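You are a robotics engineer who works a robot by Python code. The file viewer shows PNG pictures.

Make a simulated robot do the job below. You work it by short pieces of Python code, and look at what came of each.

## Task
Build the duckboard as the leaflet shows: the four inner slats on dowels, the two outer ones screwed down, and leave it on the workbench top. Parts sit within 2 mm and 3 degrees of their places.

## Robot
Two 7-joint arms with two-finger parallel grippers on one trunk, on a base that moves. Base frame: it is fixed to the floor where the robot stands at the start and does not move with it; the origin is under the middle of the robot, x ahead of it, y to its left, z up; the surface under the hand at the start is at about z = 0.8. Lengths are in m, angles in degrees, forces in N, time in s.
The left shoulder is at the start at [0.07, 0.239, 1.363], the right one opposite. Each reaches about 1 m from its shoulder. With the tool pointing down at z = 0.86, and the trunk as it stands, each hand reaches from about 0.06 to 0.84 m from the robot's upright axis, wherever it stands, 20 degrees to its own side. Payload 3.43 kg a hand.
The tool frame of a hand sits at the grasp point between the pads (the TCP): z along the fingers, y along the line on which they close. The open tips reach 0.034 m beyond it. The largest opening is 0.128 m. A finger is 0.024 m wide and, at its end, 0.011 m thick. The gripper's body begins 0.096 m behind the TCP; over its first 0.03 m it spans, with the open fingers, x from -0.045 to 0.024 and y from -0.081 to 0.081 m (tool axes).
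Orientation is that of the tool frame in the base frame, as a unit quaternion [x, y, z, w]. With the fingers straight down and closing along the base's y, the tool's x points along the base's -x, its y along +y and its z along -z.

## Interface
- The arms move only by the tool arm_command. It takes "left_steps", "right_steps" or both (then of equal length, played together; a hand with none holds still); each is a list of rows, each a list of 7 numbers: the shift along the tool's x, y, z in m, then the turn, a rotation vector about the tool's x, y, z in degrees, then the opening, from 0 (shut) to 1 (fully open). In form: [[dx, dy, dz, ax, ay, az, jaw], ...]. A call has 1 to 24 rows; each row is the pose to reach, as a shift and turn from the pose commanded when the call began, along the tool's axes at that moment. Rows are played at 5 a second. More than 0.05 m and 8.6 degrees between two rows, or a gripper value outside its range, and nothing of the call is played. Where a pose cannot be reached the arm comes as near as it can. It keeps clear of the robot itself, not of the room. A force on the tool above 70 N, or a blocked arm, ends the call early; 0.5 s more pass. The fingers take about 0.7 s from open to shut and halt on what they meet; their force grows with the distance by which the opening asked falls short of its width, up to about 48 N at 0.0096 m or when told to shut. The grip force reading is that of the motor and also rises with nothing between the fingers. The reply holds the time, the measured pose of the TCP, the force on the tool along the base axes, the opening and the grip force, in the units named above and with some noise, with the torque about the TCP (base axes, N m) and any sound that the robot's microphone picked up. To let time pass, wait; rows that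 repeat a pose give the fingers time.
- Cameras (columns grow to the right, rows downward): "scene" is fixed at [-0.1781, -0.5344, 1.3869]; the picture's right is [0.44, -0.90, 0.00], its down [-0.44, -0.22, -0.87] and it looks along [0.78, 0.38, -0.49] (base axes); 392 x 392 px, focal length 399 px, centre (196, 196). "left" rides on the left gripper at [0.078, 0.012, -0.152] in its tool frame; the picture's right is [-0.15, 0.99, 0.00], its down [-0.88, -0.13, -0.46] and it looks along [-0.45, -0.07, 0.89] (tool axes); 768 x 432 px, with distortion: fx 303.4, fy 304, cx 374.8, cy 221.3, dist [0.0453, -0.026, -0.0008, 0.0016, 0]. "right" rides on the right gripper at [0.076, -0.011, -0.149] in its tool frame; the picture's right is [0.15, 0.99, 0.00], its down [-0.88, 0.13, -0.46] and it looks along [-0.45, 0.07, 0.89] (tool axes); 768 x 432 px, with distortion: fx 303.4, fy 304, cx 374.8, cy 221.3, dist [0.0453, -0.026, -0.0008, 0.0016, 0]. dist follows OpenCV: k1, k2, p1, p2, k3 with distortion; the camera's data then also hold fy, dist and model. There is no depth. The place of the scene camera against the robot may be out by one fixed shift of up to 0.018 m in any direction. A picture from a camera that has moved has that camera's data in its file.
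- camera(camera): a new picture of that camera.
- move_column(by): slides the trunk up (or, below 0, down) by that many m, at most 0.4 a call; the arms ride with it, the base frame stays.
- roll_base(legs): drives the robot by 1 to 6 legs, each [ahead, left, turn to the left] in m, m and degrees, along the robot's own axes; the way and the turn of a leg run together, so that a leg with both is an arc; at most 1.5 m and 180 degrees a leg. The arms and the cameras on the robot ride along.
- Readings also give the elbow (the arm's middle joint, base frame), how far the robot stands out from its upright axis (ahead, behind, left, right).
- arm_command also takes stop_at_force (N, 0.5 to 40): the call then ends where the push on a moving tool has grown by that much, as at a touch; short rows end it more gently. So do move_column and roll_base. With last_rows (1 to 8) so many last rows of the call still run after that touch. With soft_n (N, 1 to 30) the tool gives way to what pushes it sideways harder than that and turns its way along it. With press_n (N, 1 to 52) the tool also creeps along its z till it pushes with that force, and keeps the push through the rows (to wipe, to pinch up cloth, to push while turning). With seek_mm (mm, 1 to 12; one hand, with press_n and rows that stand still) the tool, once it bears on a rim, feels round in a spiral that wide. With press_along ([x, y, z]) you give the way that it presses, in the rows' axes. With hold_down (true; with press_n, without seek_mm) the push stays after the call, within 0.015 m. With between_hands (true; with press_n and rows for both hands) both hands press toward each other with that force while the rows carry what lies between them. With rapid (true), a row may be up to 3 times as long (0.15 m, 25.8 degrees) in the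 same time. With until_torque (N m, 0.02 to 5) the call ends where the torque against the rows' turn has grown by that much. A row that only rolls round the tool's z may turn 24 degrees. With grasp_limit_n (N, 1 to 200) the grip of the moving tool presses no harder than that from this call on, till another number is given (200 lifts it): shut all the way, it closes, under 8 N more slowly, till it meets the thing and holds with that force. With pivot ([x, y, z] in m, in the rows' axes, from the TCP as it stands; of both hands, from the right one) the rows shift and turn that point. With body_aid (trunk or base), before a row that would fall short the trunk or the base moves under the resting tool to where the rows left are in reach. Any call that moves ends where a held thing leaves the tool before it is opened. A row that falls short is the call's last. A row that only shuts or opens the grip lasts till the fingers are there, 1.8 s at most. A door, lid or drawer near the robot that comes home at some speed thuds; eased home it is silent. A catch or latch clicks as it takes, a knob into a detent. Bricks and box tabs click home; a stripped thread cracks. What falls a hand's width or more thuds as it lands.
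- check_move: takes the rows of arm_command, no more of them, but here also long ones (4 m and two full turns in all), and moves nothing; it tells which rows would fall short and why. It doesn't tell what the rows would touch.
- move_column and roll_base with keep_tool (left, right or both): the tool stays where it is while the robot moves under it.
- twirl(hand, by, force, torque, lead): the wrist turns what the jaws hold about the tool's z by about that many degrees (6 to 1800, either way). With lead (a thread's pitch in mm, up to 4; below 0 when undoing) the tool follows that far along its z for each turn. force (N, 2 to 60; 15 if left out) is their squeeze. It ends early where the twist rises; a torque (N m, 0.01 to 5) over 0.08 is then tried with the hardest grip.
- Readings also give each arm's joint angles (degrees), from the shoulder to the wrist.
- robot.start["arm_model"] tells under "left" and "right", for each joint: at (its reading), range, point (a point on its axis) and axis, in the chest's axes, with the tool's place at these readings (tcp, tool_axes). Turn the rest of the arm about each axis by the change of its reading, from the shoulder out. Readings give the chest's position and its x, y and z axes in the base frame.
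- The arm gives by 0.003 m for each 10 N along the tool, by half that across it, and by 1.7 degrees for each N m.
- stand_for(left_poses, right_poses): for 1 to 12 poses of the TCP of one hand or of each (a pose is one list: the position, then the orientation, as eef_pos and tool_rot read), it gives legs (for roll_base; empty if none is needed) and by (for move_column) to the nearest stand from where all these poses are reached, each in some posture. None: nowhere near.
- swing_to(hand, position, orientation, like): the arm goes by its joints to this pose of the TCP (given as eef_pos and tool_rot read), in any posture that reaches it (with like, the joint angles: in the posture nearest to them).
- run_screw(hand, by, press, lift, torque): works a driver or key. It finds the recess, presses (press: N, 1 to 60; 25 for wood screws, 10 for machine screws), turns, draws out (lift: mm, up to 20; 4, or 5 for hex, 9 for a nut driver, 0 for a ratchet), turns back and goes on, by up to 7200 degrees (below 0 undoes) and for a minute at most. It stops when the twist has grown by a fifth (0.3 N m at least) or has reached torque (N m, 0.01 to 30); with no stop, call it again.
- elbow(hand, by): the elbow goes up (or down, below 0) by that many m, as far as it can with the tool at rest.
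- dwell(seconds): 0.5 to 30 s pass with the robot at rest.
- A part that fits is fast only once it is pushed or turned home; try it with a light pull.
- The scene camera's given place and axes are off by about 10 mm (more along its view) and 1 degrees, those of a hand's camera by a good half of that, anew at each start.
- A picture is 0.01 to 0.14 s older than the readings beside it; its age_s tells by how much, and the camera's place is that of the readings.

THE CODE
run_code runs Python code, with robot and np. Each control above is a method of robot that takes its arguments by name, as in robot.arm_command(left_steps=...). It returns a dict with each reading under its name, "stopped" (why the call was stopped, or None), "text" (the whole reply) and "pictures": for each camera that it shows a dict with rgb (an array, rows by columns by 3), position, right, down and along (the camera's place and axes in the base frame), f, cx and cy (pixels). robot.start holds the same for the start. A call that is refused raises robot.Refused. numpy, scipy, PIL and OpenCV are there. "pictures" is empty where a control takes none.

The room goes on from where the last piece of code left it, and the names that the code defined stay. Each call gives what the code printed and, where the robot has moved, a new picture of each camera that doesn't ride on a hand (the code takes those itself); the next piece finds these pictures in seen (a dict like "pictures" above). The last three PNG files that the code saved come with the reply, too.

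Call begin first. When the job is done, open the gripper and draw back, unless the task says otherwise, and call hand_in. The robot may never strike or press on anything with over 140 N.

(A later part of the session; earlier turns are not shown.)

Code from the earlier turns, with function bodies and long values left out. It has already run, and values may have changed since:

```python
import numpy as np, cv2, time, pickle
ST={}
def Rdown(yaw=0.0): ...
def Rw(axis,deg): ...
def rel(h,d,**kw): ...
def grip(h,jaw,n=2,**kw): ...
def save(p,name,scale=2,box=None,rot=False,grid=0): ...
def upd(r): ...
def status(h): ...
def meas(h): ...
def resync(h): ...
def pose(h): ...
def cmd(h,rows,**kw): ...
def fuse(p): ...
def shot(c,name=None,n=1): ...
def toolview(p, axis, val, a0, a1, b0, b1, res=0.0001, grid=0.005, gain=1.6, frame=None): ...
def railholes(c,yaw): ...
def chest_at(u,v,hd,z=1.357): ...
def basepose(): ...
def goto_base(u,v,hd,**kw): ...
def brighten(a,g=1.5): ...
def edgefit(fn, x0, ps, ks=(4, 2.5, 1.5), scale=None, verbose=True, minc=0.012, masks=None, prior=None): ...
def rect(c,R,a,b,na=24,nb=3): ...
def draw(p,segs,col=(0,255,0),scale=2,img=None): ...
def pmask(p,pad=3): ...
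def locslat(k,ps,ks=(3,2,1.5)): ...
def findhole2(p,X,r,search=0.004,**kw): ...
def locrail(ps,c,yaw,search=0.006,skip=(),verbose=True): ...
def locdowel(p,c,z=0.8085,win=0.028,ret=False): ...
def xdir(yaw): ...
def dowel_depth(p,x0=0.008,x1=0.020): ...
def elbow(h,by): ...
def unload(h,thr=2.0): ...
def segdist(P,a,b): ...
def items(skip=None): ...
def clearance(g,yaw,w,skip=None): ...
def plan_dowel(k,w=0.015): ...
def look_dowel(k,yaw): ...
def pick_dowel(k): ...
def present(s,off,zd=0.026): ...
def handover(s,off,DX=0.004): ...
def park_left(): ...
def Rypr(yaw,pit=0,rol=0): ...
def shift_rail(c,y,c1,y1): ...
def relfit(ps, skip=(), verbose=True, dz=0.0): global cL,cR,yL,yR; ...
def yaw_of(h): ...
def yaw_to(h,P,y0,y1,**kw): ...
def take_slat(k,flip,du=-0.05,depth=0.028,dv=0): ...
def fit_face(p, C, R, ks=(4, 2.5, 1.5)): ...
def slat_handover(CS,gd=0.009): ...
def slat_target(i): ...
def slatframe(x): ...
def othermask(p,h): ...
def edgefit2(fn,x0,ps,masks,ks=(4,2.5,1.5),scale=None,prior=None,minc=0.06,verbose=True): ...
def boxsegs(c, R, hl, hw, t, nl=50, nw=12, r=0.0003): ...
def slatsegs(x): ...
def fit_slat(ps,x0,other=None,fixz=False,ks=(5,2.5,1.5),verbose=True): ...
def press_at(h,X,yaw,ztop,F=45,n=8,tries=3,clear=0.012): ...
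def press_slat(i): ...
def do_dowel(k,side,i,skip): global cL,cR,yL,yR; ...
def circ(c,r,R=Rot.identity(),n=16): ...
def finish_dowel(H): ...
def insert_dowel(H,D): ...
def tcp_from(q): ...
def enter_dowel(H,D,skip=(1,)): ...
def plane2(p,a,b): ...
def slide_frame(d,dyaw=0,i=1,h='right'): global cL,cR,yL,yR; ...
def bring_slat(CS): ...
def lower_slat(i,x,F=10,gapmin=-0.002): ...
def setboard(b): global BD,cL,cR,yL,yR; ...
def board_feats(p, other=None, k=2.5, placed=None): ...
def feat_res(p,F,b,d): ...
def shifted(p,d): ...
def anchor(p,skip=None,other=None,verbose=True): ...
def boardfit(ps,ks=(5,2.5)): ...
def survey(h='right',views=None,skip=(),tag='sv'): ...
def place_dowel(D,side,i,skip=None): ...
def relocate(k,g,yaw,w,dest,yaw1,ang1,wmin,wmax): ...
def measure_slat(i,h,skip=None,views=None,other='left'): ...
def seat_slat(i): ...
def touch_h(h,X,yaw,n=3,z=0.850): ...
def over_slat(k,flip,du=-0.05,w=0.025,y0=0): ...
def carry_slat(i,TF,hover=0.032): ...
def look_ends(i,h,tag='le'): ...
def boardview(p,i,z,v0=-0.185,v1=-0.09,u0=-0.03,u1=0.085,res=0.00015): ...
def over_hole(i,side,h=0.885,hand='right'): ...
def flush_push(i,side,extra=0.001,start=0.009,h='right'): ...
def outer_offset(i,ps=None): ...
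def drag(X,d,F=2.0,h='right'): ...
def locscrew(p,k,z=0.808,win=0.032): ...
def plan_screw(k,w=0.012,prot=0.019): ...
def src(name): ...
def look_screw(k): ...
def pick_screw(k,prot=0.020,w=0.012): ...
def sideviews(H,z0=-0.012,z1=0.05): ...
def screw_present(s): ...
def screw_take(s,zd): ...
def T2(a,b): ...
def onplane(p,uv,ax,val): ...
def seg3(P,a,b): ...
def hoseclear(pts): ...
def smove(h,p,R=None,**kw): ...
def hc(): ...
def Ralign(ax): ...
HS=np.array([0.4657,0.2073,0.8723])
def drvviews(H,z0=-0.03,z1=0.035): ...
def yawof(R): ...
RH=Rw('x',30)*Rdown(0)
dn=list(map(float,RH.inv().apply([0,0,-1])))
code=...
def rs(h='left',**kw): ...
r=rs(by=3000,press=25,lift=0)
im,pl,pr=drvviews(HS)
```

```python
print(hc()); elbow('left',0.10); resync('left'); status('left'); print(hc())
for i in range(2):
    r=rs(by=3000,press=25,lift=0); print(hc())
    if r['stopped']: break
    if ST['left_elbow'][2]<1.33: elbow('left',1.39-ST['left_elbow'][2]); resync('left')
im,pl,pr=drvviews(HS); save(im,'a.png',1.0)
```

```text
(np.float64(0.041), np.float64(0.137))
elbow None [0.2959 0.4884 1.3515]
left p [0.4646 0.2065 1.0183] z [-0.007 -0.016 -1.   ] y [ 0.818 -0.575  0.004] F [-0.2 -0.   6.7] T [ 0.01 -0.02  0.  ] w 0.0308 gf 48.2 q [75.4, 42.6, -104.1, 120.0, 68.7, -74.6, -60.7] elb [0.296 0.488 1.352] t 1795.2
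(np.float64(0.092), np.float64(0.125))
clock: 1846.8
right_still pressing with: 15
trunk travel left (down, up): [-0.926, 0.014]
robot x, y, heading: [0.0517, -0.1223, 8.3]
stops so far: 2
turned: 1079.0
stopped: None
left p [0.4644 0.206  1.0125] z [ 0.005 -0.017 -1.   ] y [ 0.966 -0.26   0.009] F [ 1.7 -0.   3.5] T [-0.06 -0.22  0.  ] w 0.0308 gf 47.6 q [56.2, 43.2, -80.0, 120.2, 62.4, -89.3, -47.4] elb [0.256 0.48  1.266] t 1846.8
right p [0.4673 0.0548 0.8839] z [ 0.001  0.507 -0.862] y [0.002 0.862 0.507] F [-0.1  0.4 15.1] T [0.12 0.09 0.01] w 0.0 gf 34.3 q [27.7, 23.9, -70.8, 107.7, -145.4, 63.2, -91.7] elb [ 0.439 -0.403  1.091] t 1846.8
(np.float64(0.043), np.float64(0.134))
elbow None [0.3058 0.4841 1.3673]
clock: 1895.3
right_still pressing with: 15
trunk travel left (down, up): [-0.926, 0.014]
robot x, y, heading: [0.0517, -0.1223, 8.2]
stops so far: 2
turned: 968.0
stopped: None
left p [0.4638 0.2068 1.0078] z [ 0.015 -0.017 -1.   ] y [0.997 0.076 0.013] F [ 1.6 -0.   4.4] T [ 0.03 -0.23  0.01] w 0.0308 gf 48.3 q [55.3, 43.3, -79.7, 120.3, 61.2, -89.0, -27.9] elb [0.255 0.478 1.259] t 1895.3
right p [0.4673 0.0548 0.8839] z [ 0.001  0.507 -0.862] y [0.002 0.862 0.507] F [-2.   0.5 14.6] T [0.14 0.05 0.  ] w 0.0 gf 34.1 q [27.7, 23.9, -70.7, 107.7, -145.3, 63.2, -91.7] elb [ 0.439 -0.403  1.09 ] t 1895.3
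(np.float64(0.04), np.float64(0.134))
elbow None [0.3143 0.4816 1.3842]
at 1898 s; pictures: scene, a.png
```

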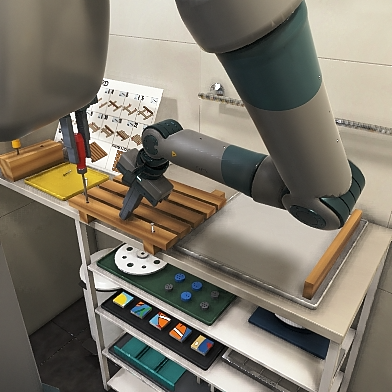

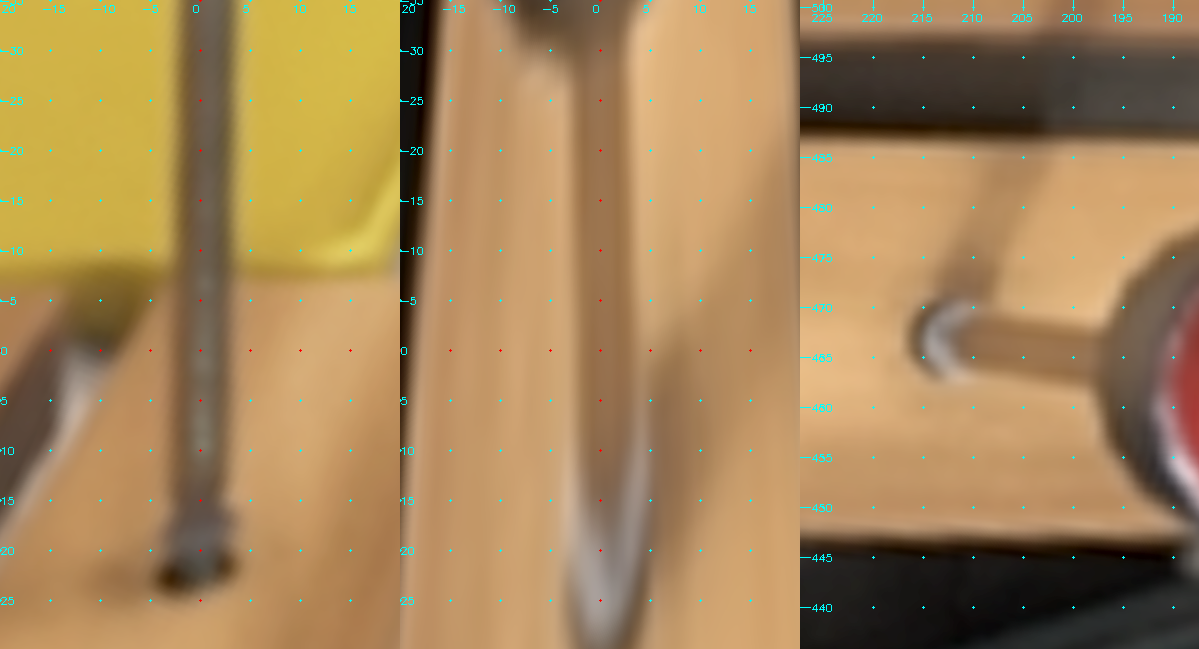

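```python
r=rs(by=1300,press=25,lift=0); print(hc())
im,pl,pr=drvviews(HS-[0,0,0.0223],z0=-0.015,z1=0.03); save(im,'a.png',1.2)
```

```text
clock: 1952.2
right_still pressing with: 15
trunk travel left (down, up): [-0.925, 0.015]
robot x, y, heading: [0.0517, -0.1223, 8.3]
stops so far: 2
turned: 1036.0
stopped: None
left p [0.4646 0.2068 1.002 ] z [ 0.01  -0.016 -1.   ] y [0.874 0.485 0.001] F [0.7 0.6 6.4] T [ 0.   -0.07  0.  ] w 0.0286 gf 48.1 q [52.9, 42.9, -76.9, 119.6, 60.4, -90.6, -4.8] elb [0.247 0.475 1.245] t 1952.2
right p [0.4673 0.0548 0.8839] z [ 0.001  0.507 -0.862] y [0.002 0.862 0.507] F [ 0.3  1.9 14.4] T [0.14 0.06 0.04] w 0.0 gf 34.4 q [27.9, 24.0, -70.7, 108.1, -145.2, 63.6, -91.5] elb [ 0.438 -0.402  1.088] t 1952.2
(np.float64(0.037), np.float64(0.139))
at 1953 s; pictures: scene, a.png
```

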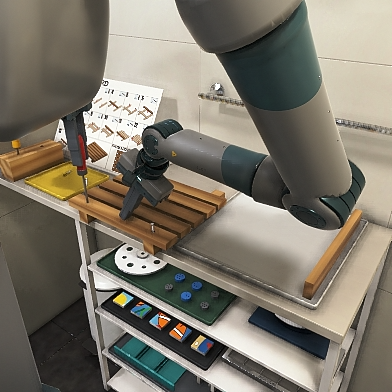

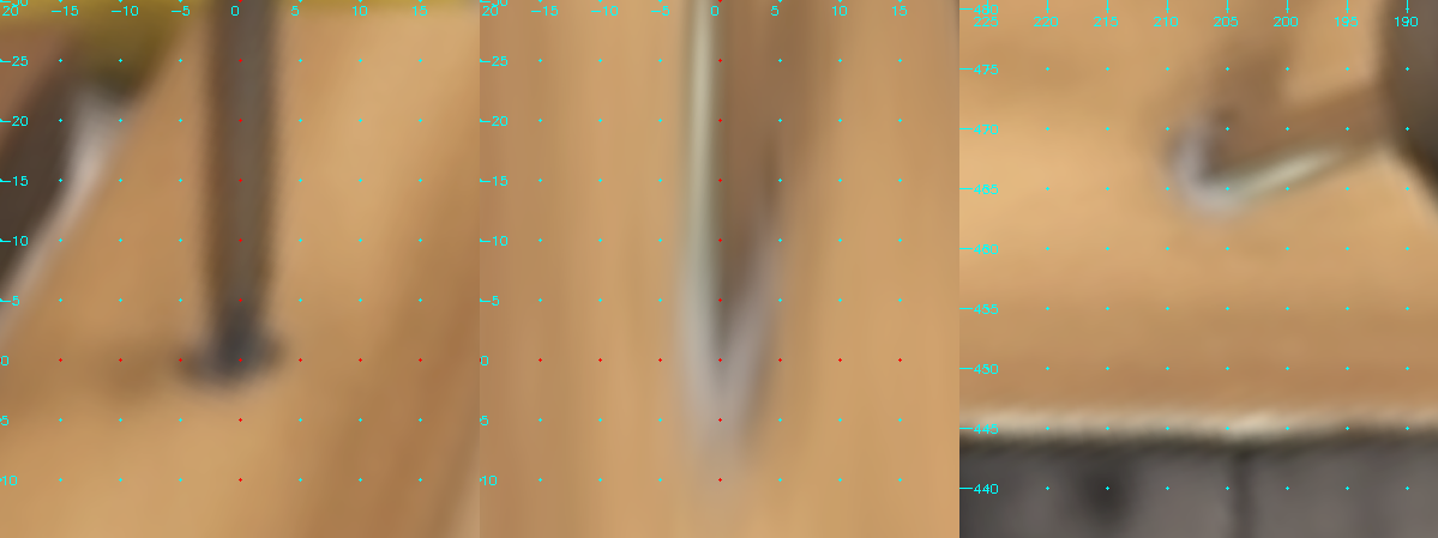

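```python
print(r['text'][-700:]); print([k for k in r.keys()])
elbow('left',0.12); resync('left')
r=cmd('left',[[0,0,0,0,0,0,0]]*6,press_n=25); status('left')
for i in range(5):
    r=cmd('left',[[0,0,0,0,0,2,0],[0,0,0,0,0,4,0],[0,0,0,0,0,4,0],[0,0,0,0,0,4,0]],press_n=25); print(np.round(ST['left_wrist_torque'],2),np.round(ST['left_wrist_force'],1),ST['left_width'],yawof(meas('left')[1]).round(1),meas('left')[0][2])
    if abs(ST['left_wrist_torque'][2])>0.9: break
```

```text
, 119.6, 60.4, -90.6, -4.8]
left_elbow: [0.3182, 0.4301, 1.2447]
right_eef_pos: [0.4716, -0.0181, 0.8844]
right_tool_rot: [0.077, 0.961, 0.264, 0.021]
right_wrist_force: [0.6, 1.8, 14.4]
right_still pressing with: 15
right_wrist_torque: [0.15, 0.04, 0.04]
right_width: 0.0
right_gripper_force: 34.4
right_joint angles: [27.9, 24.0, -70.7, 108.1, -145.2, 63.6, -91.5]
right_elbow: [0.3699, -0.4654, 1.0882]
trunk travel left (down, up): [-0.925, 0.015]
robot x, y, heading: [0.0517, -0.1223, 8.3]
stands out: [0.539, 0.299, 0.584, 0.459]
chest position: [0.0538, -0.1224, 1.4424]
chest axes: [[0.9901, 0.1401, -0.0019], [-0.1401, 0.9901, -0.0004], [0.0018, 0.0007, 1.0]]
stops so far: 2
turned: 1036.0
['stopped', 'text', 'clock', 'left_eef_pos', 'left_tool_rot', 'left_wrist_force', 'left_wrist_torque', 'left_width', 'left_gripper_force', 'left_joint angles', 'left_elbow', 'right_eef_pos', 'right_tool_rot', 'right_wrist_force', 'right_still pressing with', 'right_wrist_torque', 'right_width', 'right_gripper_force', 'right_joint angles', 'right_elbow', 'trunk travel left (down, up)', 'robot x, y, heading', 'stands out', 'chest position', 'chest axes', 'stops so far', 'turned', 'pictures']
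elbow None [0.3086 0.4842 1.3683]
left p [0.4663 0.2067 1.0012] z [ 0.007 -0.012 -1.   ] y [0.874 0.485 0.   ] F [ 0.   1.  23.8] T [ 0.11  0.19 -0.03] w 0.029 gf 48.0 q [79.6, 41.0, -111.9, 119.3, 67.6, -68.8, 5.9] elb [0.312 0.483 1.365] t 1956.4
[ 0.   -0.03  0.18] [-0.5 -0.5 21.8] 0.0289 -64.7 1.0013
[0.04 0.09 0.08] [-1.4 -0.8 23.7] 0.0279 -68.9 1.0013
[-0.01  0.03  0.01] [-0.7  0.1 21.7] 0.0266 -73.1 1.0006
[0.03 0.1  0.85] [-0.9  0.3 24.7] 0.0266 -75.3 1.0005
[-0.07  0.03  0.72] [-0.6 -0.5 21.1] 0.0266 -79.4 1.0005
at 1962 s; pictures: scene
```

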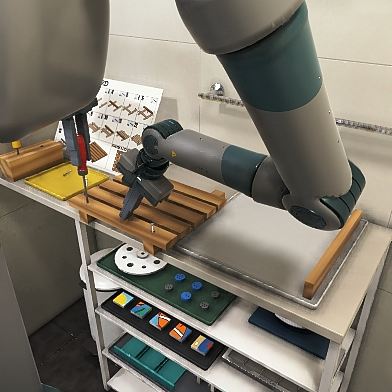

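```python
pl=shot('left','dl',n=3); pr=shot('right','dr',n=3); status('right'); status('left')
a=toolview(pl,2,-0.034,-0.03,0.04,-0.03,0.03,gain=1.2)
Pm,Rm_=meas('left')
b=toolview(pr,1,0,-0.03,0.03,0.0,0.18,res=0.0003,gain=1.3,grid=0.01,frame=(Pm,Rdown(0)))
save(np.hstack([a,b[:600]]),'a.png',1.3); save(pr,'b.png',1.5); save(pl,'c.png',1.5)
```

```text
right p [0.4673 0.0548 0.8839] z [ 0.001  0.507 -0.862] y [0.002 0.862 0.507] F [ 1.3  0.2 15.5] T [0.12 0.04 0.  ] w 0.0 gf 34.0 q [27.9, 24.0, -70.7, 108.1, -145.2, 63.8, -91.4] elb [ 0.441 -0.402  1.089] t 1962.9
left p [0.4665 0.2049 1.0005] z [ 0.01  -0.017 -1.   ] y [0.983 0.184 0.007] F [-0.2 -1.2 21.6] T [-0.09  0.04  0.69] w 0.0266 gf 47.8 q [81.0, 40.6, -114.0, 119.3, 67.8, -67.0, -12.1] elb [0.318 0.481 1.373] t 1962.9
at 1963 s; pictures: scene, a.png, b.png, c.png
```

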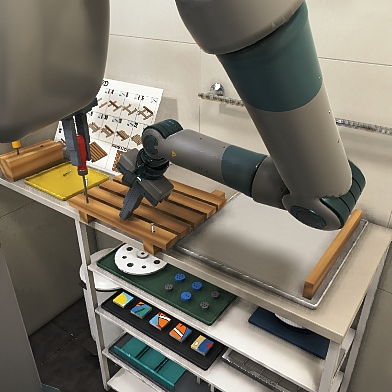

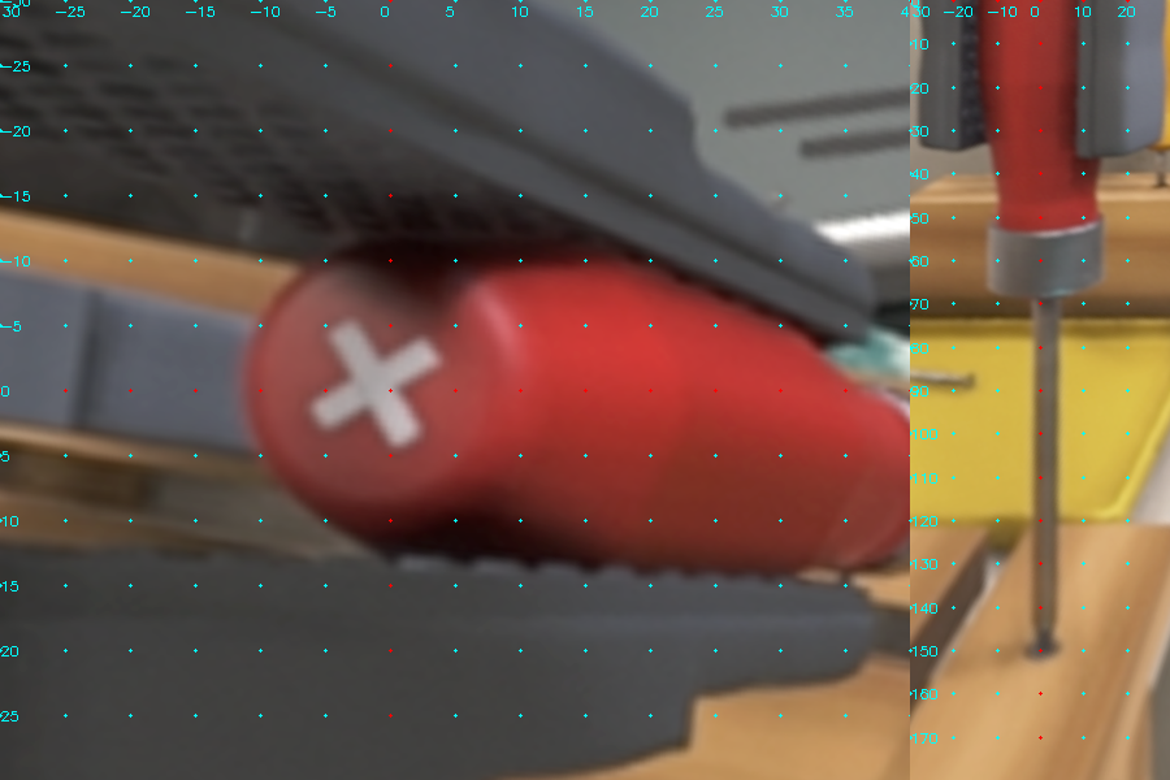

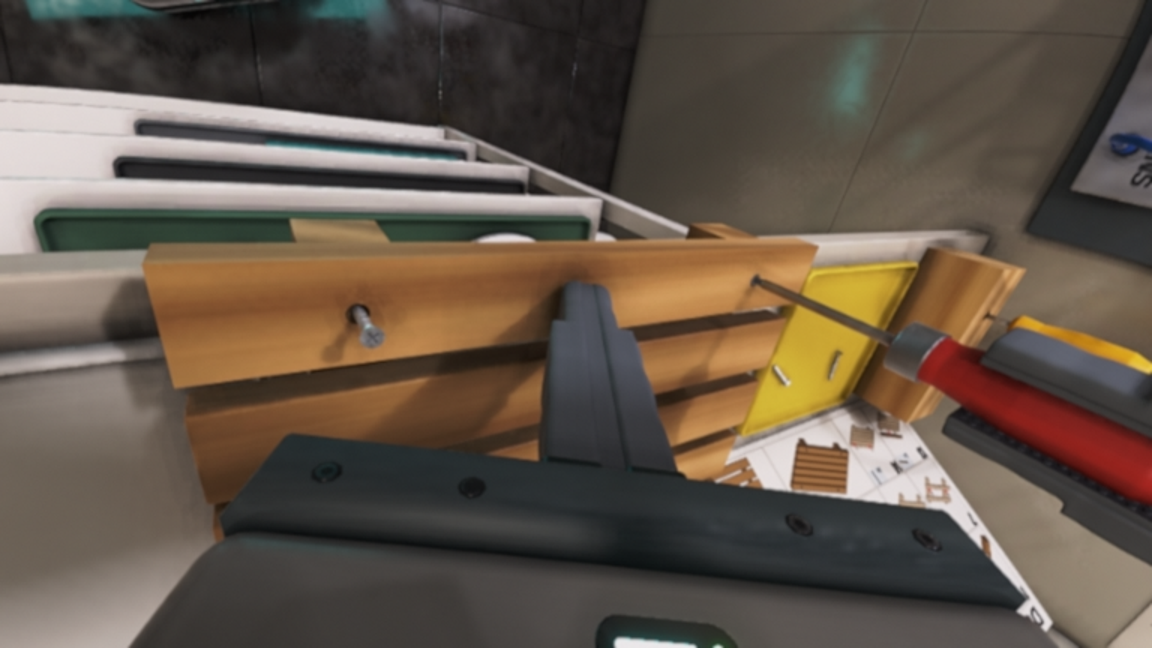

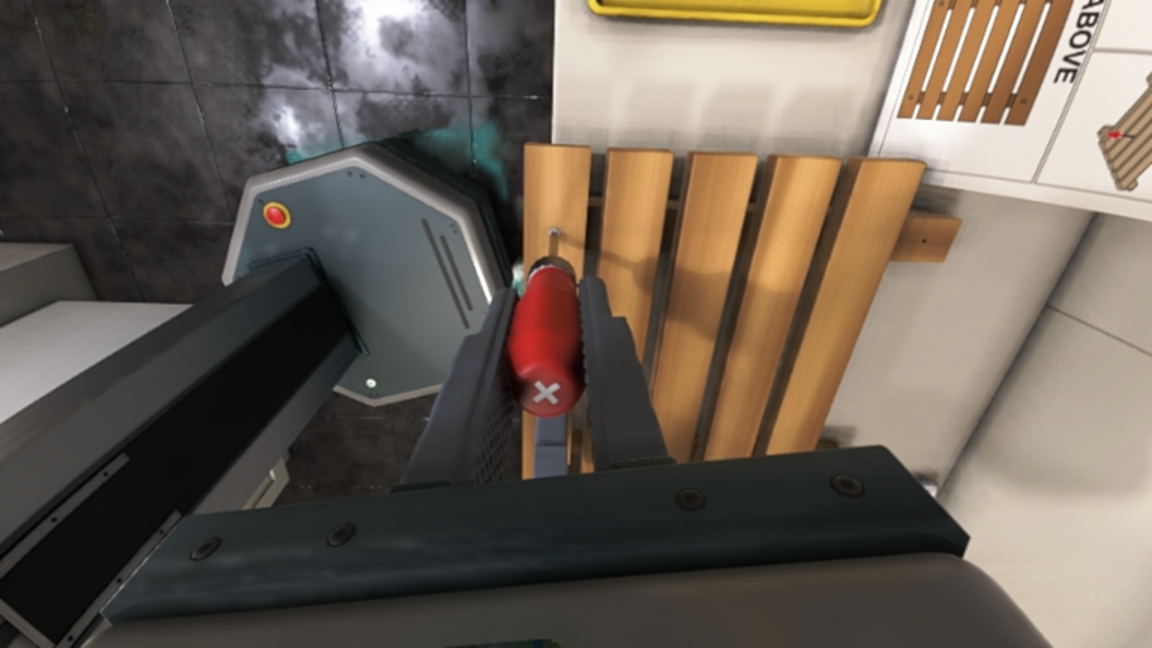

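```python
code='''
def feel(n=10,da=6,lim=1.1,press=25):
    out=[]
    for i in range(n):
        r=cmd('left',[[0,0,0,0,0,da/3,0],[0,0,0,0,0,2*da/3,0],[0,0,0,0,0,da,0],[0,0,0,0,0,da,0]],press_n=press)
        T=ST['left_wrist_torque'][2]; out.append(T)
        print(round(T,2),np.round(ST['left_wrist_force'],1),ST['left_width'],yawof(meas('left')[1]).round(1),meas('left')[0][2],'R',np.round(ST['right_wrist_force'],1))
        if abs(T)>lim or r['stopped']: break
    return out
'''
open('lib43.py','a').write(code); exec(code)
o=feel(10)
```

```text
0.74 [ 1.5 -0.9 21.2] 0.0266 -85.8 1.0004 R [ 1.4 -0.5 17.2]
0.23 [ 1.  -1.5 14.9] 0.0266 -91.6 0.9998 R [-0.6 -0.1 16. ]
1.4 [-1.2 -1.2 17. ] 0.0269 -97.8 0.9991 R [-1.  -1.6 17.5]
at 1966 s; pictures: scene
```

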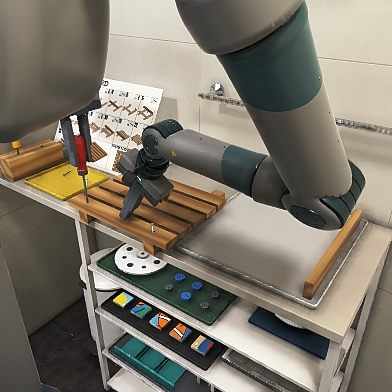

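```python
for i in range(6):
    upd(robot.dwell(seconds=0.5)); print(np.round(ST['left_wrist_torque'],2),np.round(ST['left_wrist_force'],1),ST['left_width'],yawof(meas('left')[1]).round(1),meas('left')[0][2])
pl=shot('left','dl',n=3); a=toolview(pl,2,-0.034,-0.03,0.04,-0.03,0.03,gain=1.2); save(a,'a.png',1)
```

```text
[-0.16 -0.25  0.59] [-0.4 -0.7 18.5] 0.027 -97.9 0.9975
[-0.03  0.16  0.07] [-1.7 -0.1 19.4] 0.027 -98.2 0.9974
[-0.15 -0.22 -0.03] [ 1.8 -1.4  6.3] 0.027 -98.3 0.9972
[-0.24 -0.29  0.  ] [ 0.9 -1.7  4.7] 0.0271 -98.4 0.9971
[0.11 0.39 1.33] [-3.2 -0.7 26.8] 0.0267 -98.4 0.9958
[0.08 0.41 1.22] [-3.8 -0.1 25.9] 0.0267 -98.4 0.9962
at 1971 s; pictures: scene, a.png
```

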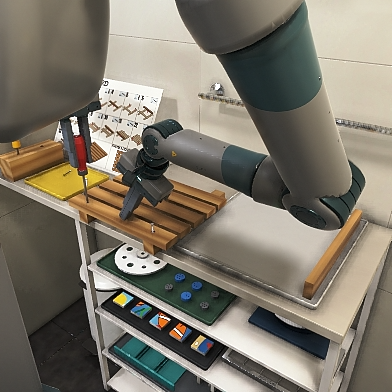

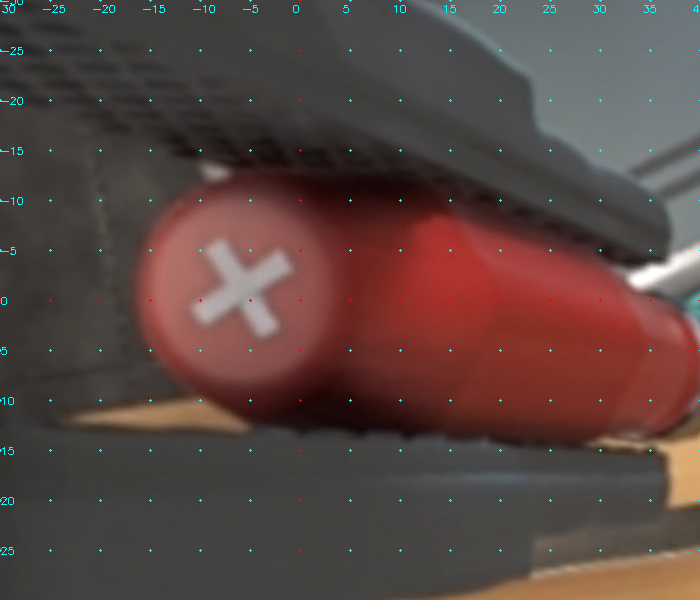

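```python
cmd('left',[[0,0,-0.002,0,0,-2,0],[0,0,-0.005,0,0,-3,0],[0,0,-0.008,0,0,-3,0],[0,0,-0.008,0,0,-3,0]]); resync('left'); status('left')
rel('left',[0,0,0.02],step=0.005,hold=2); resync('left'); status('left')
HSL=np.array([0.4662,0.2065,0.85])
im,pl,pr=drvviews(HSL,z0=-0.015,z1=0.04); save(im,'a.png',1.2)
a=toolview(pl,2,-0.034,-0.03,0.04,-0.03,0.03,gain=1.2)
b=toolview(pr,1,0,-0.03,0.03,0.0,0.18,res=0.0003,gain=1.3,grid=0.01,frame=(pose('left')[0],Rdown(0)))
save(np.hstack([a,b[:600]]),'b.png',1.3)
```

```text
left p [0.4631 0.2048 0.9984] z [ 0.016 -0.015 -1.   ] y [ 0.994 -0.109  0.017] F [ 1.   0.5 -0.2] T [-0.07 -0.17  0.  ] w 0.0267 gf 47.6 q [82.2, 40.3, -116.0, 120.0, 67.1, -65.7, -27.3] elb [0.318 0.482 1.381] t 1972.1
left p [0.465  0.2065 1.0188] z [ 0.009 -0.014 -1.   ] y [ 0.994 -0.109  0.01 ] F [-0.7  0.3 -0.3] T [ 0.01  0.01 -0.01] w 0.0267 gf 48.0 q [84.1, 40.7, -115.1, 121.3, 69.5, -67.3, -27.6] elb [0.317 0.484 1.393] t 1974.2
at 1975 s; pictures: scene, a.png, b.png
```

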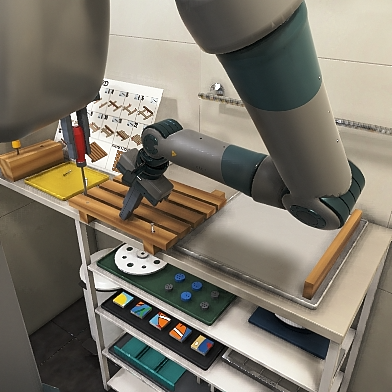

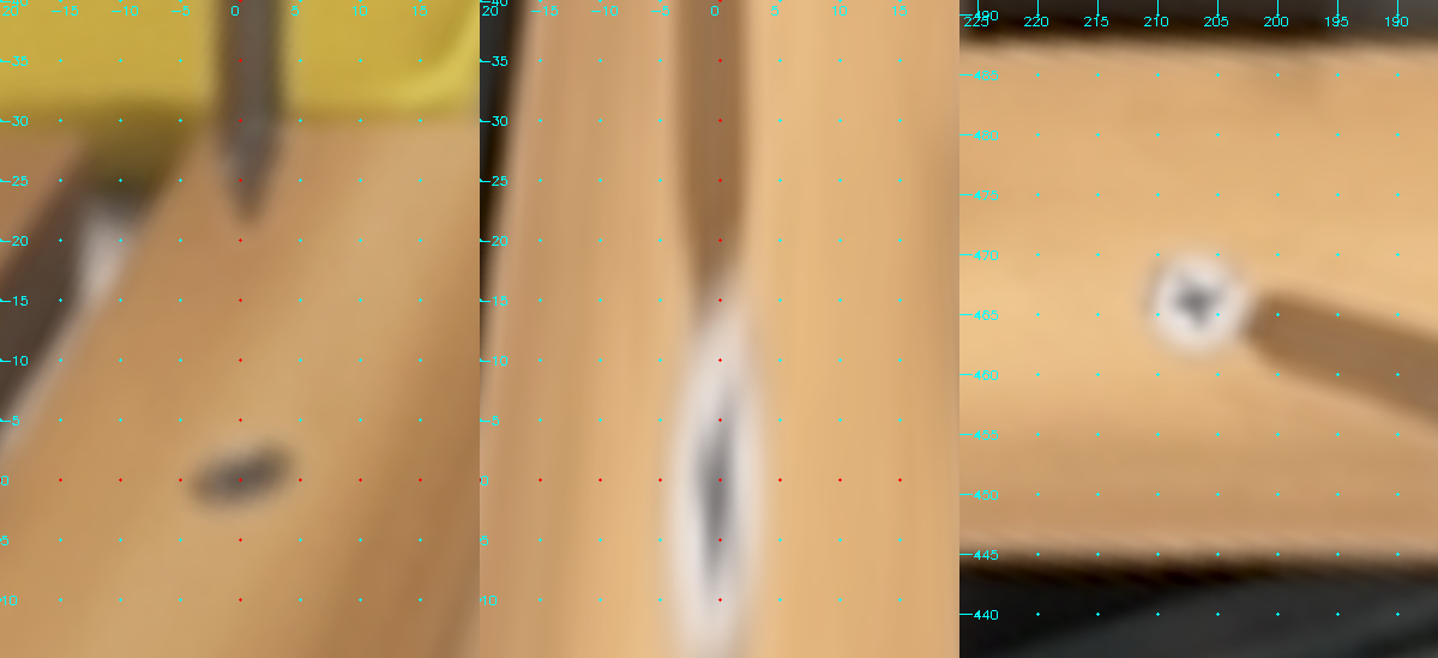

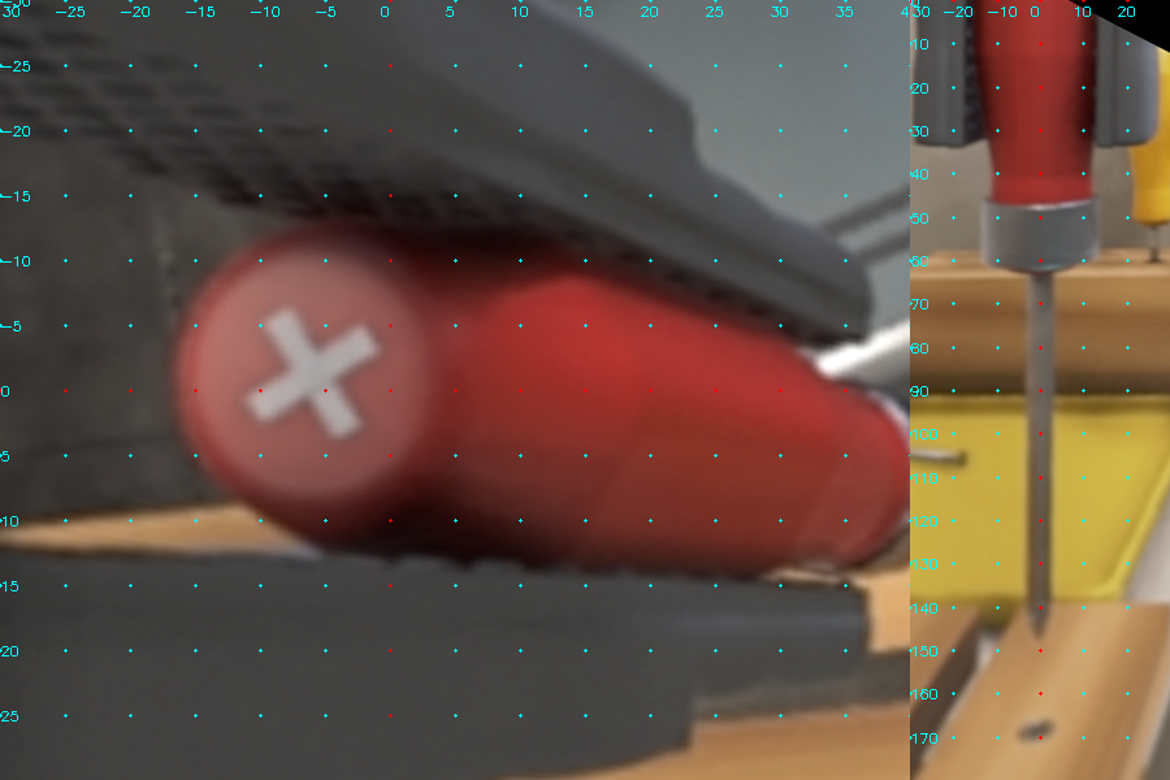

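```python
DTIP=np.array([0.0008,-0.0001,0.1475])
resync('right'); unload('right'); rel('right',[0,0,0.05],step=0.01); resync('right')
RH2=Rw('x',42)*Rdown(0)
smove('right',[0.519,-0.02,0.95],RH2); smove('right',[0.519,-0.068,0.895],RH2,step=0.015,hold=2); status('right')
code='''
def hold_here(F=15):
    P,R=pose('right')
    r=smove('right',np.r_[P[:2],0.875],R,step=0.001,stop_at_force=2)
    if not r['stopped']: raise Exception('no touch')
    dn=list(map(float,R.inv().apply([0,0,-1])))
    r=cmd('right',[[0,0,0,0,0,0,0]]*8,press_n=F,press_along=dn,hold_down=True); status('right')
def hold_off():
    resync('right'); unload('right'); rel('right',[0,0,0.04],step=0.01); resync('right')
'''
open('lib43.py','a').write(code); exec(code)
hold_here(18)
HS=np.array([0.4642,-0.0226,0.8723])
smove('left',[0.466,0.19,1.06],Rdown(-45))
smove('left',HS+[0,0,0.04]-Rdown(0).apply(DTIP),Rdown(0),hold=1)
smove('left',HS+[0,0,0.008]-Rdown(0).apply(DTIP),Rdown(0),step=0.005,hold=3,stop_at_force=3); status('left'); print(hc())
im,pl,pr=drvviews(HS); save(im,'a.png',1.2); save(pr,'b.png',1.5)
```

```text
right p [ 0.5189 -0.068   0.8946] z [-0.001  0.669 -0.743] y [-0.002  0.743  0.669] F [-0.1 -0.6 -0.5] T [ 0.01  0.03 -0.01] w 0.0 gf 34.7 q [24.5, 44.6, -67.0, 111.4, -128.3, 40.0, -108.2] elb [ 0.431 -0.547  1.15 ] t 1981.1
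STOPPED right stopped in row 13 (right hand): the force on the tool changed by as much as was asked; the commanded pose now lies on the row's line, as far along as the tool got
right p [ 0.518  -0.069   0.8807] z [-0.001  0.678 -0.735] y [-0.004  0.735  0.678] F [-2.  -2.6 18.4] T [ 0.15  0.05 -0.04] w 0.0 gf 34.9 q [23.9, 44.2, -67.6, 109.3, -127.5, 37.6, -110.1] elb [ 0.427 -0.541  1.148] t 1985.9
move off by 0.0043 0.3
left p [ 0.4657 -0.0233  1.0264] z [-0.     0.001 -1.   ] y [-0.003  1.     0.001] F [ 0.3 -0.4 -0.2] T [-0.02 -0.02  0.01] w 0.0268 gf 47.8 q [72.9, 11.9, -101.5, 116.9, 68.0, -84.8, 91.0] elb [0.438 0.31  1.302] t 1993.2
(np.float64(0.207), np.float64(0.302))
at 1994 s; pictures: scene, a.png, b.png
```

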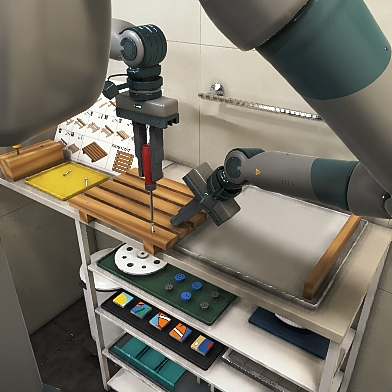

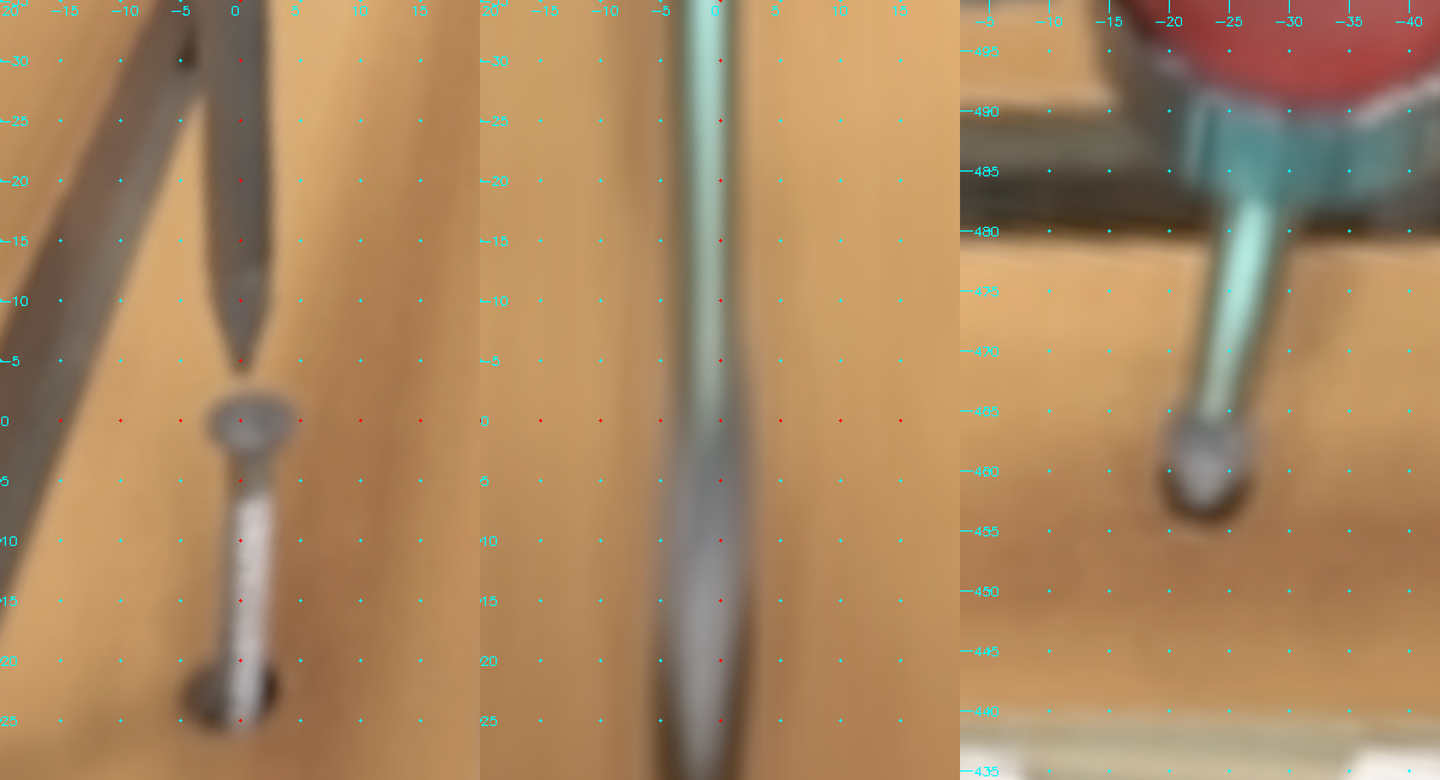

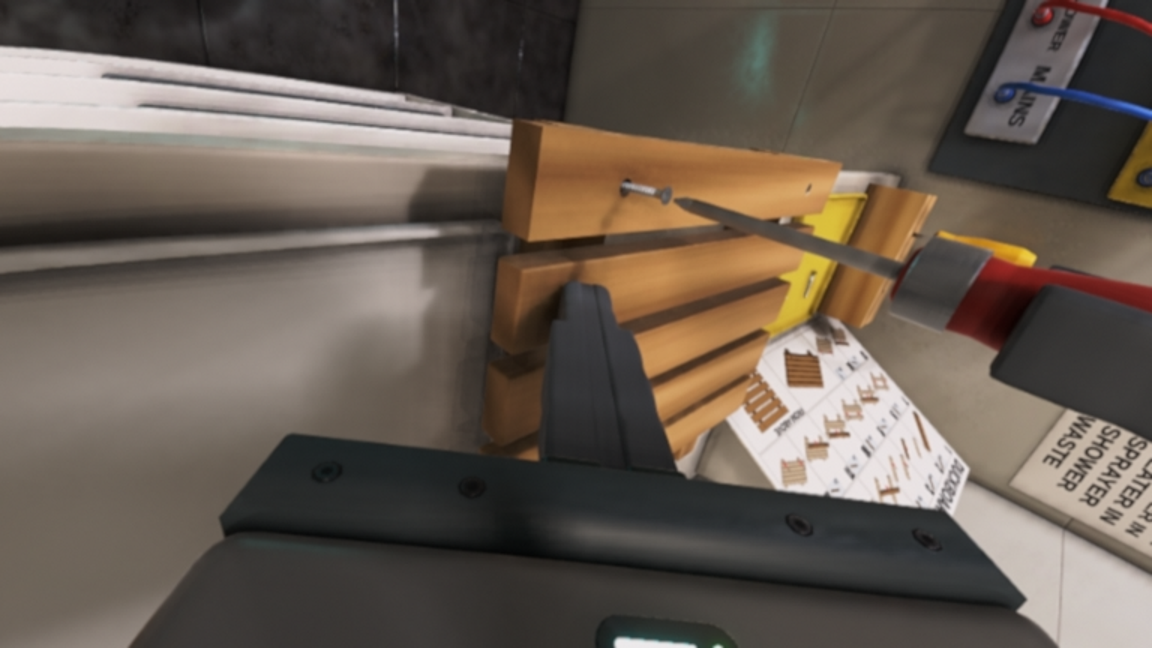

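```python
rel('left',[-0.0004,0.0002,0.002],hold=2)
r=rs(by=3000,press=25,lift=0)
im,pl,pr=drvviews(HS); save(im,'a.png',1.0)
```

```text
clock: 2061.4
right_still pressing with: 18
trunk travel left (down, up): [-0.917, 0.023]
robot x, y, heading: [0.0517, -0.1223, 8.3]
stops so far: 2
turned: 1141.0
stopped: None
left p [ 0.4658 -0.0222  1.0126] z [-0.013  0.019 -1.   ] y [-0.838 -0.546  0.001] F [ 2.1 -1.7  3.4] T [-0.14 -0.23  0.03] w 0.0267 gf 47.7 q [84.2, 7.1, -115.9, 115.5, 73.1, -69.9, -141.2] elb [0.469 0.283 1.379] t 2061.4
right p [ 0.518  -0.069   0.8807] z [-0.001  0.678 -0.735] y [-0.004  0.735  0.678] F [-1.9  0.2 18.5] T [ 0.29  0.03 -0.04] w 0.0 gf 34.5 q [23.9, 44.3, -67.3, 109.7, -127.1, 37.6, -110.3] elb [ 0.428 -0.544  1.143] t 2061.4
at 2062 s; pictures: scene, a.png
```

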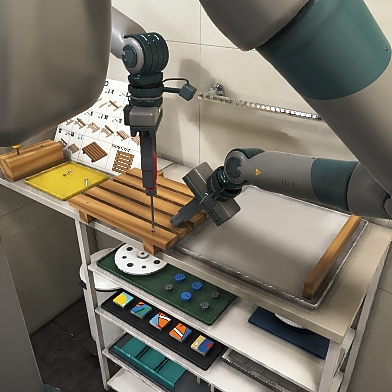

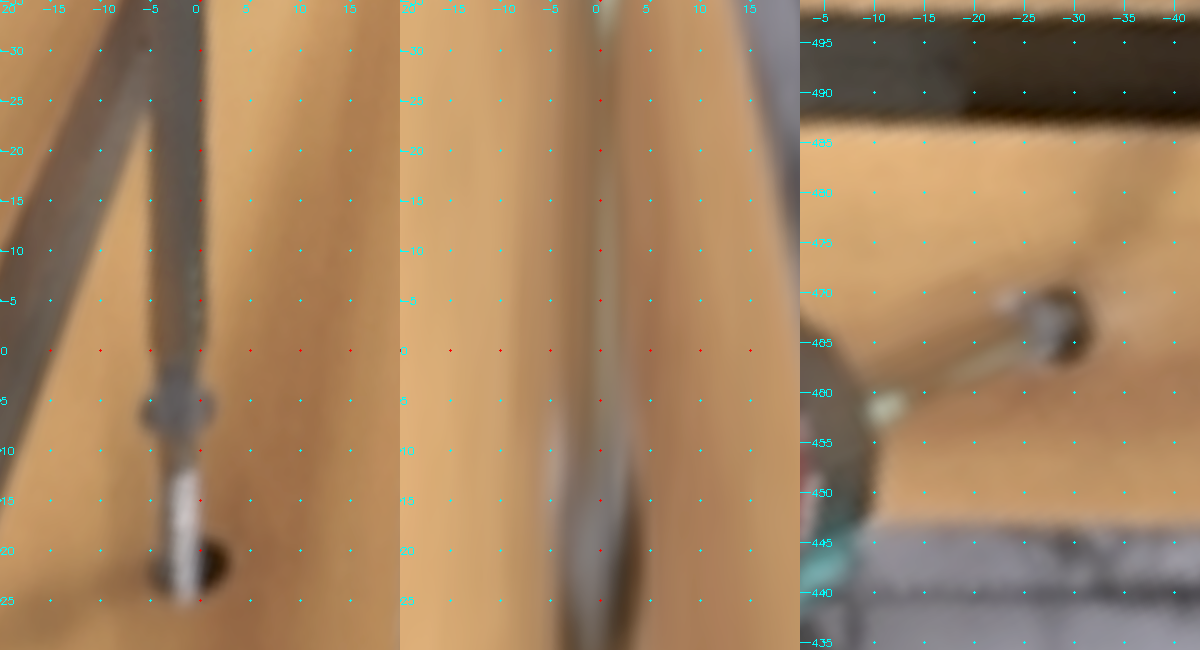

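```python
for i in range(2):
    r=rs(by=1150,press=25,lift=0); print(hc())
    if r['stopped']: break
    if ST['left_elbow'][2]<1.28: elbow('left',1.36-ST['left_elbow'][2]); resync('left')
im,pl,pr=drvviews(HS); save(im,'a.png',1.0)
```

```text
clock: 2111.8
right_still pressing with: 18
trunk travel left (down, up): [-0.917, 0.023]
robot x, y, heading: [0.0517, -0.1223, 8.3]
stops so far: 2
turned: 1148.0
stopped: None
left p [ 0.4658 -0.0226  1.0064] z [-0.028 -0.004 -1.   ] y [ 0.001 -1.     0.004] F [-0.3 -0.5  5.5] T [-0.11 -0.09 -0.02] w 0.0267 gf 47.7 q [76.6, 10.8, -108.1, 114.9, 70.3, -77.1, -88.7] elb [0.446 0.304 1.327] t 2111.8
right p [ 0.518  -0.069   0.8807] z [-0.001  0.678 -0.735] y [-0.004  0.735  0.678] F [-1.1 -0.2 17.5] T [0.28 0.01 0.  ] w 0.0 gf 34.0 q [23.9, 44.3, -67.3, 109.7, -127.1, 37.6, -110.3] elb [ 0.428 -0.544  1.143] t 2111.8
(np.float64(0.223), np.float64(0.307))
clock: 2164.7
right_still pressing with: 18
trunk travel left (down, up): [-0.917, 0.023]
robot x, y, heading: [0.0517, -0.1223, 8.3]
stops so far: 2
turned: 1147.0
stopped: None
left p [ 0.465  -0.0237  1.001 ] z [-0.003 -0.028 -1.   ] y [ 0.988 -0.155  0.002] F [ 0.7 -0.2  5.8] T [-0.08 -0.15  0.02] w 0.0267 gf 47.9 q [66.4, 13.6, -98.0, 115.6, 63.6, -86.6, -12.0] elb [0.415 0.318 1.263] t 2164.7
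right p [ 0.518  -0.069   0.8807] z [-0.001  0.678 -0.735] y [-0.004  0.735  0.678] F [-1.9  0.5 17.3] T [ 0.33  0.02 -0.02] w 0.0 gf 33.8 q [23.9, 44.3, -67.3, 109.7, -127.1, 37.6, -110.3] elb [ 0.428 -0.544  1.143] t 2164.7
(np.float64(0.178), np.float64(0.296))
elbow None [0.4584 0.3041 1.3587]
at 2167 s; pictures: scene, a.png
```

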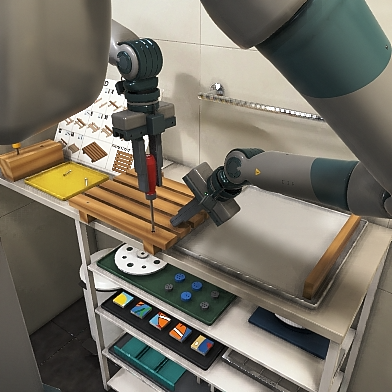

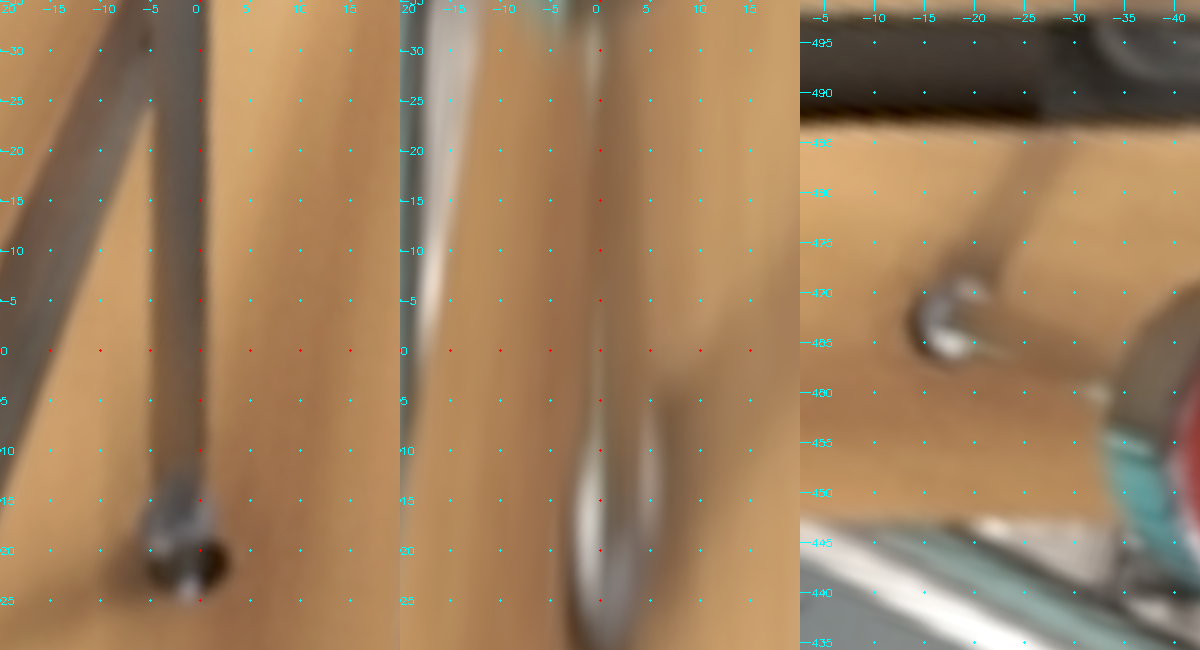

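```python
r=rs(by=1150,press=25,lift=0)
im,pl,pr=drvviews(HS-[0,0,0.0223],z0=-0.015,z1=0.03); save(im,'a.png',1.2)
```

```text
clock: 2211.9
right_still pressing with: 18
trunk travel left (down, up): [-0.917, 0.023]
robot x, y, heading: [0.0517, -0.1223, 8.3]
stops so far: 2
turned: 1087.0
stopped: None
left p [ 0.4647 -0.0244  0.9959] z [-0.02   0.03  -0.999] y [-0.817 -0.577 -0.001] F [ 0.1 -0.2  4.6] T [-0.12 -0.19 -0.01] w 0.0267 gf 48.1 q [82.3, 6.6, -116.8, 113.4, 72.2, -69.9, -139.9] elb [0.467 0.279 1.368] t 2211.9
right p [ 0.518  -0.069   0.8807] z [-0.001  0.678 -0.735] y [-0.004  0.735  0.678] F [-2.2  0.2 17.8] T [ 0.28  0.   -0.03] w 0.0 gf 34.5 q [23.9, 44.2, -67.4, 109.4, -127.1, 37.4, -110.4] elb [ 0.425 -0.542  1.143] t 2211.9
at 2213 s; pictures: scene, a.png
```

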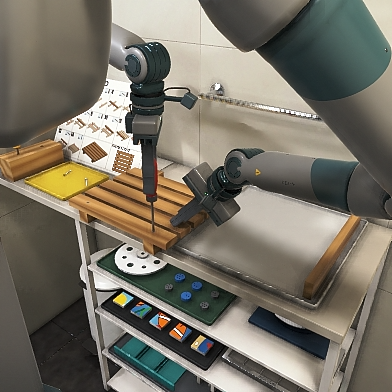

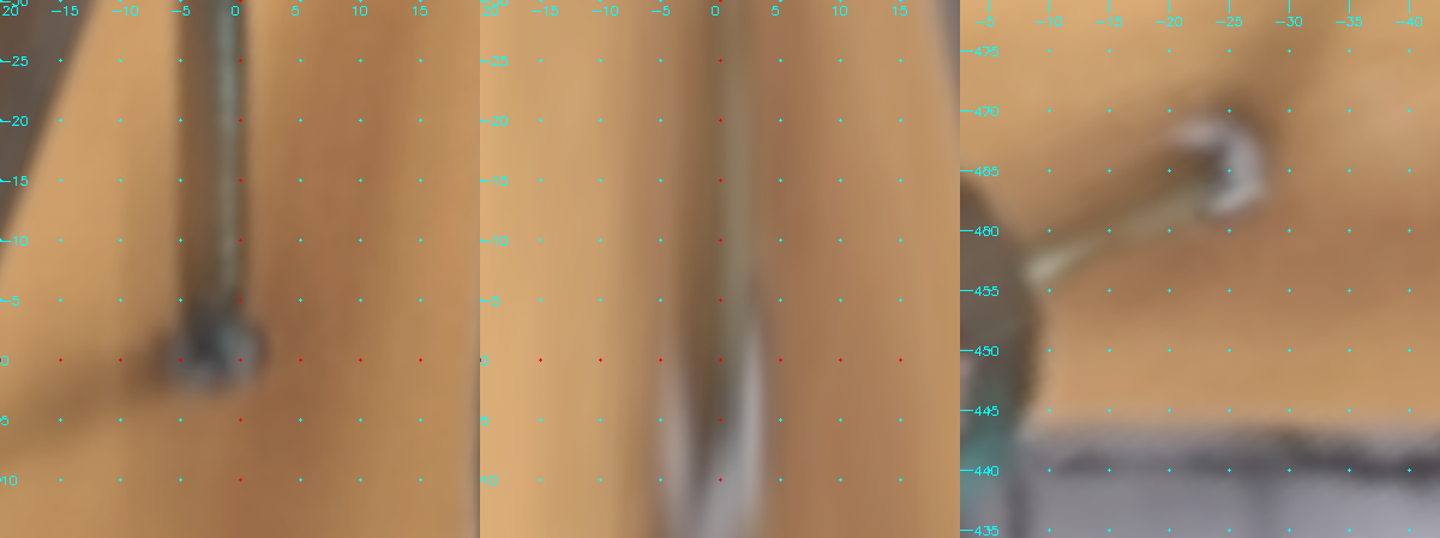

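```python
print(r['text'])
```

```text
clock: 2211.9
left_eef_pos: [0.4552, -0.0968, 0.9959]
left_tool_rot: [0.849, -0.528, -0.015, -0.01]
left_wrist_force: [0.1, -0.2, 4.6]
left_wrist_torque: [-0.15, -0.17, -0.01]
left_width: 0.0267
left_gripper_force: 48.1
left_joint angles: [82.3, 6.6, -116.8, 113.4, 72.2, -69.9, -139.9]
left_elbow: [0.5045, 0.2027, 1.3675]
right_eef_pos: [0.5012, -0.1478, 0.8816]
right_tool_rot: [0.071, 0.927, 0.367, 0.029]
right_wrist_force: [-2.1, 0.5, 17.8]
right_still pressing with: 18
right_wrist_torque: [0.28, -0.04, -0.03]
right_width: 0.0
right_gripper_force: 34.5
right_joint angles: [23.9, 44.2, -67.4, 109.4, -127.1, 37.4, -110.4]
right_elbow: [0.3352, -0.602, 1.1426]
trunk travel left (down, up): [-0.917, 0.023]
robot x, y, heading: [0.0517, -0.1223, 8.3]
stands out: [0.571, 0.299, 0.338, 0.599]
chest position: [0.0538, -0.1243, 1.4378]
chest axes: [[0.9901, 0.1401, -0.0019], [-0.1401, 0.9901, 0.0012], [0.0021, -0.0009, 1.0]]
stops so far: 2
turned: 1087.0
at 2213 s; pictures: none, as the robot has not moved
```

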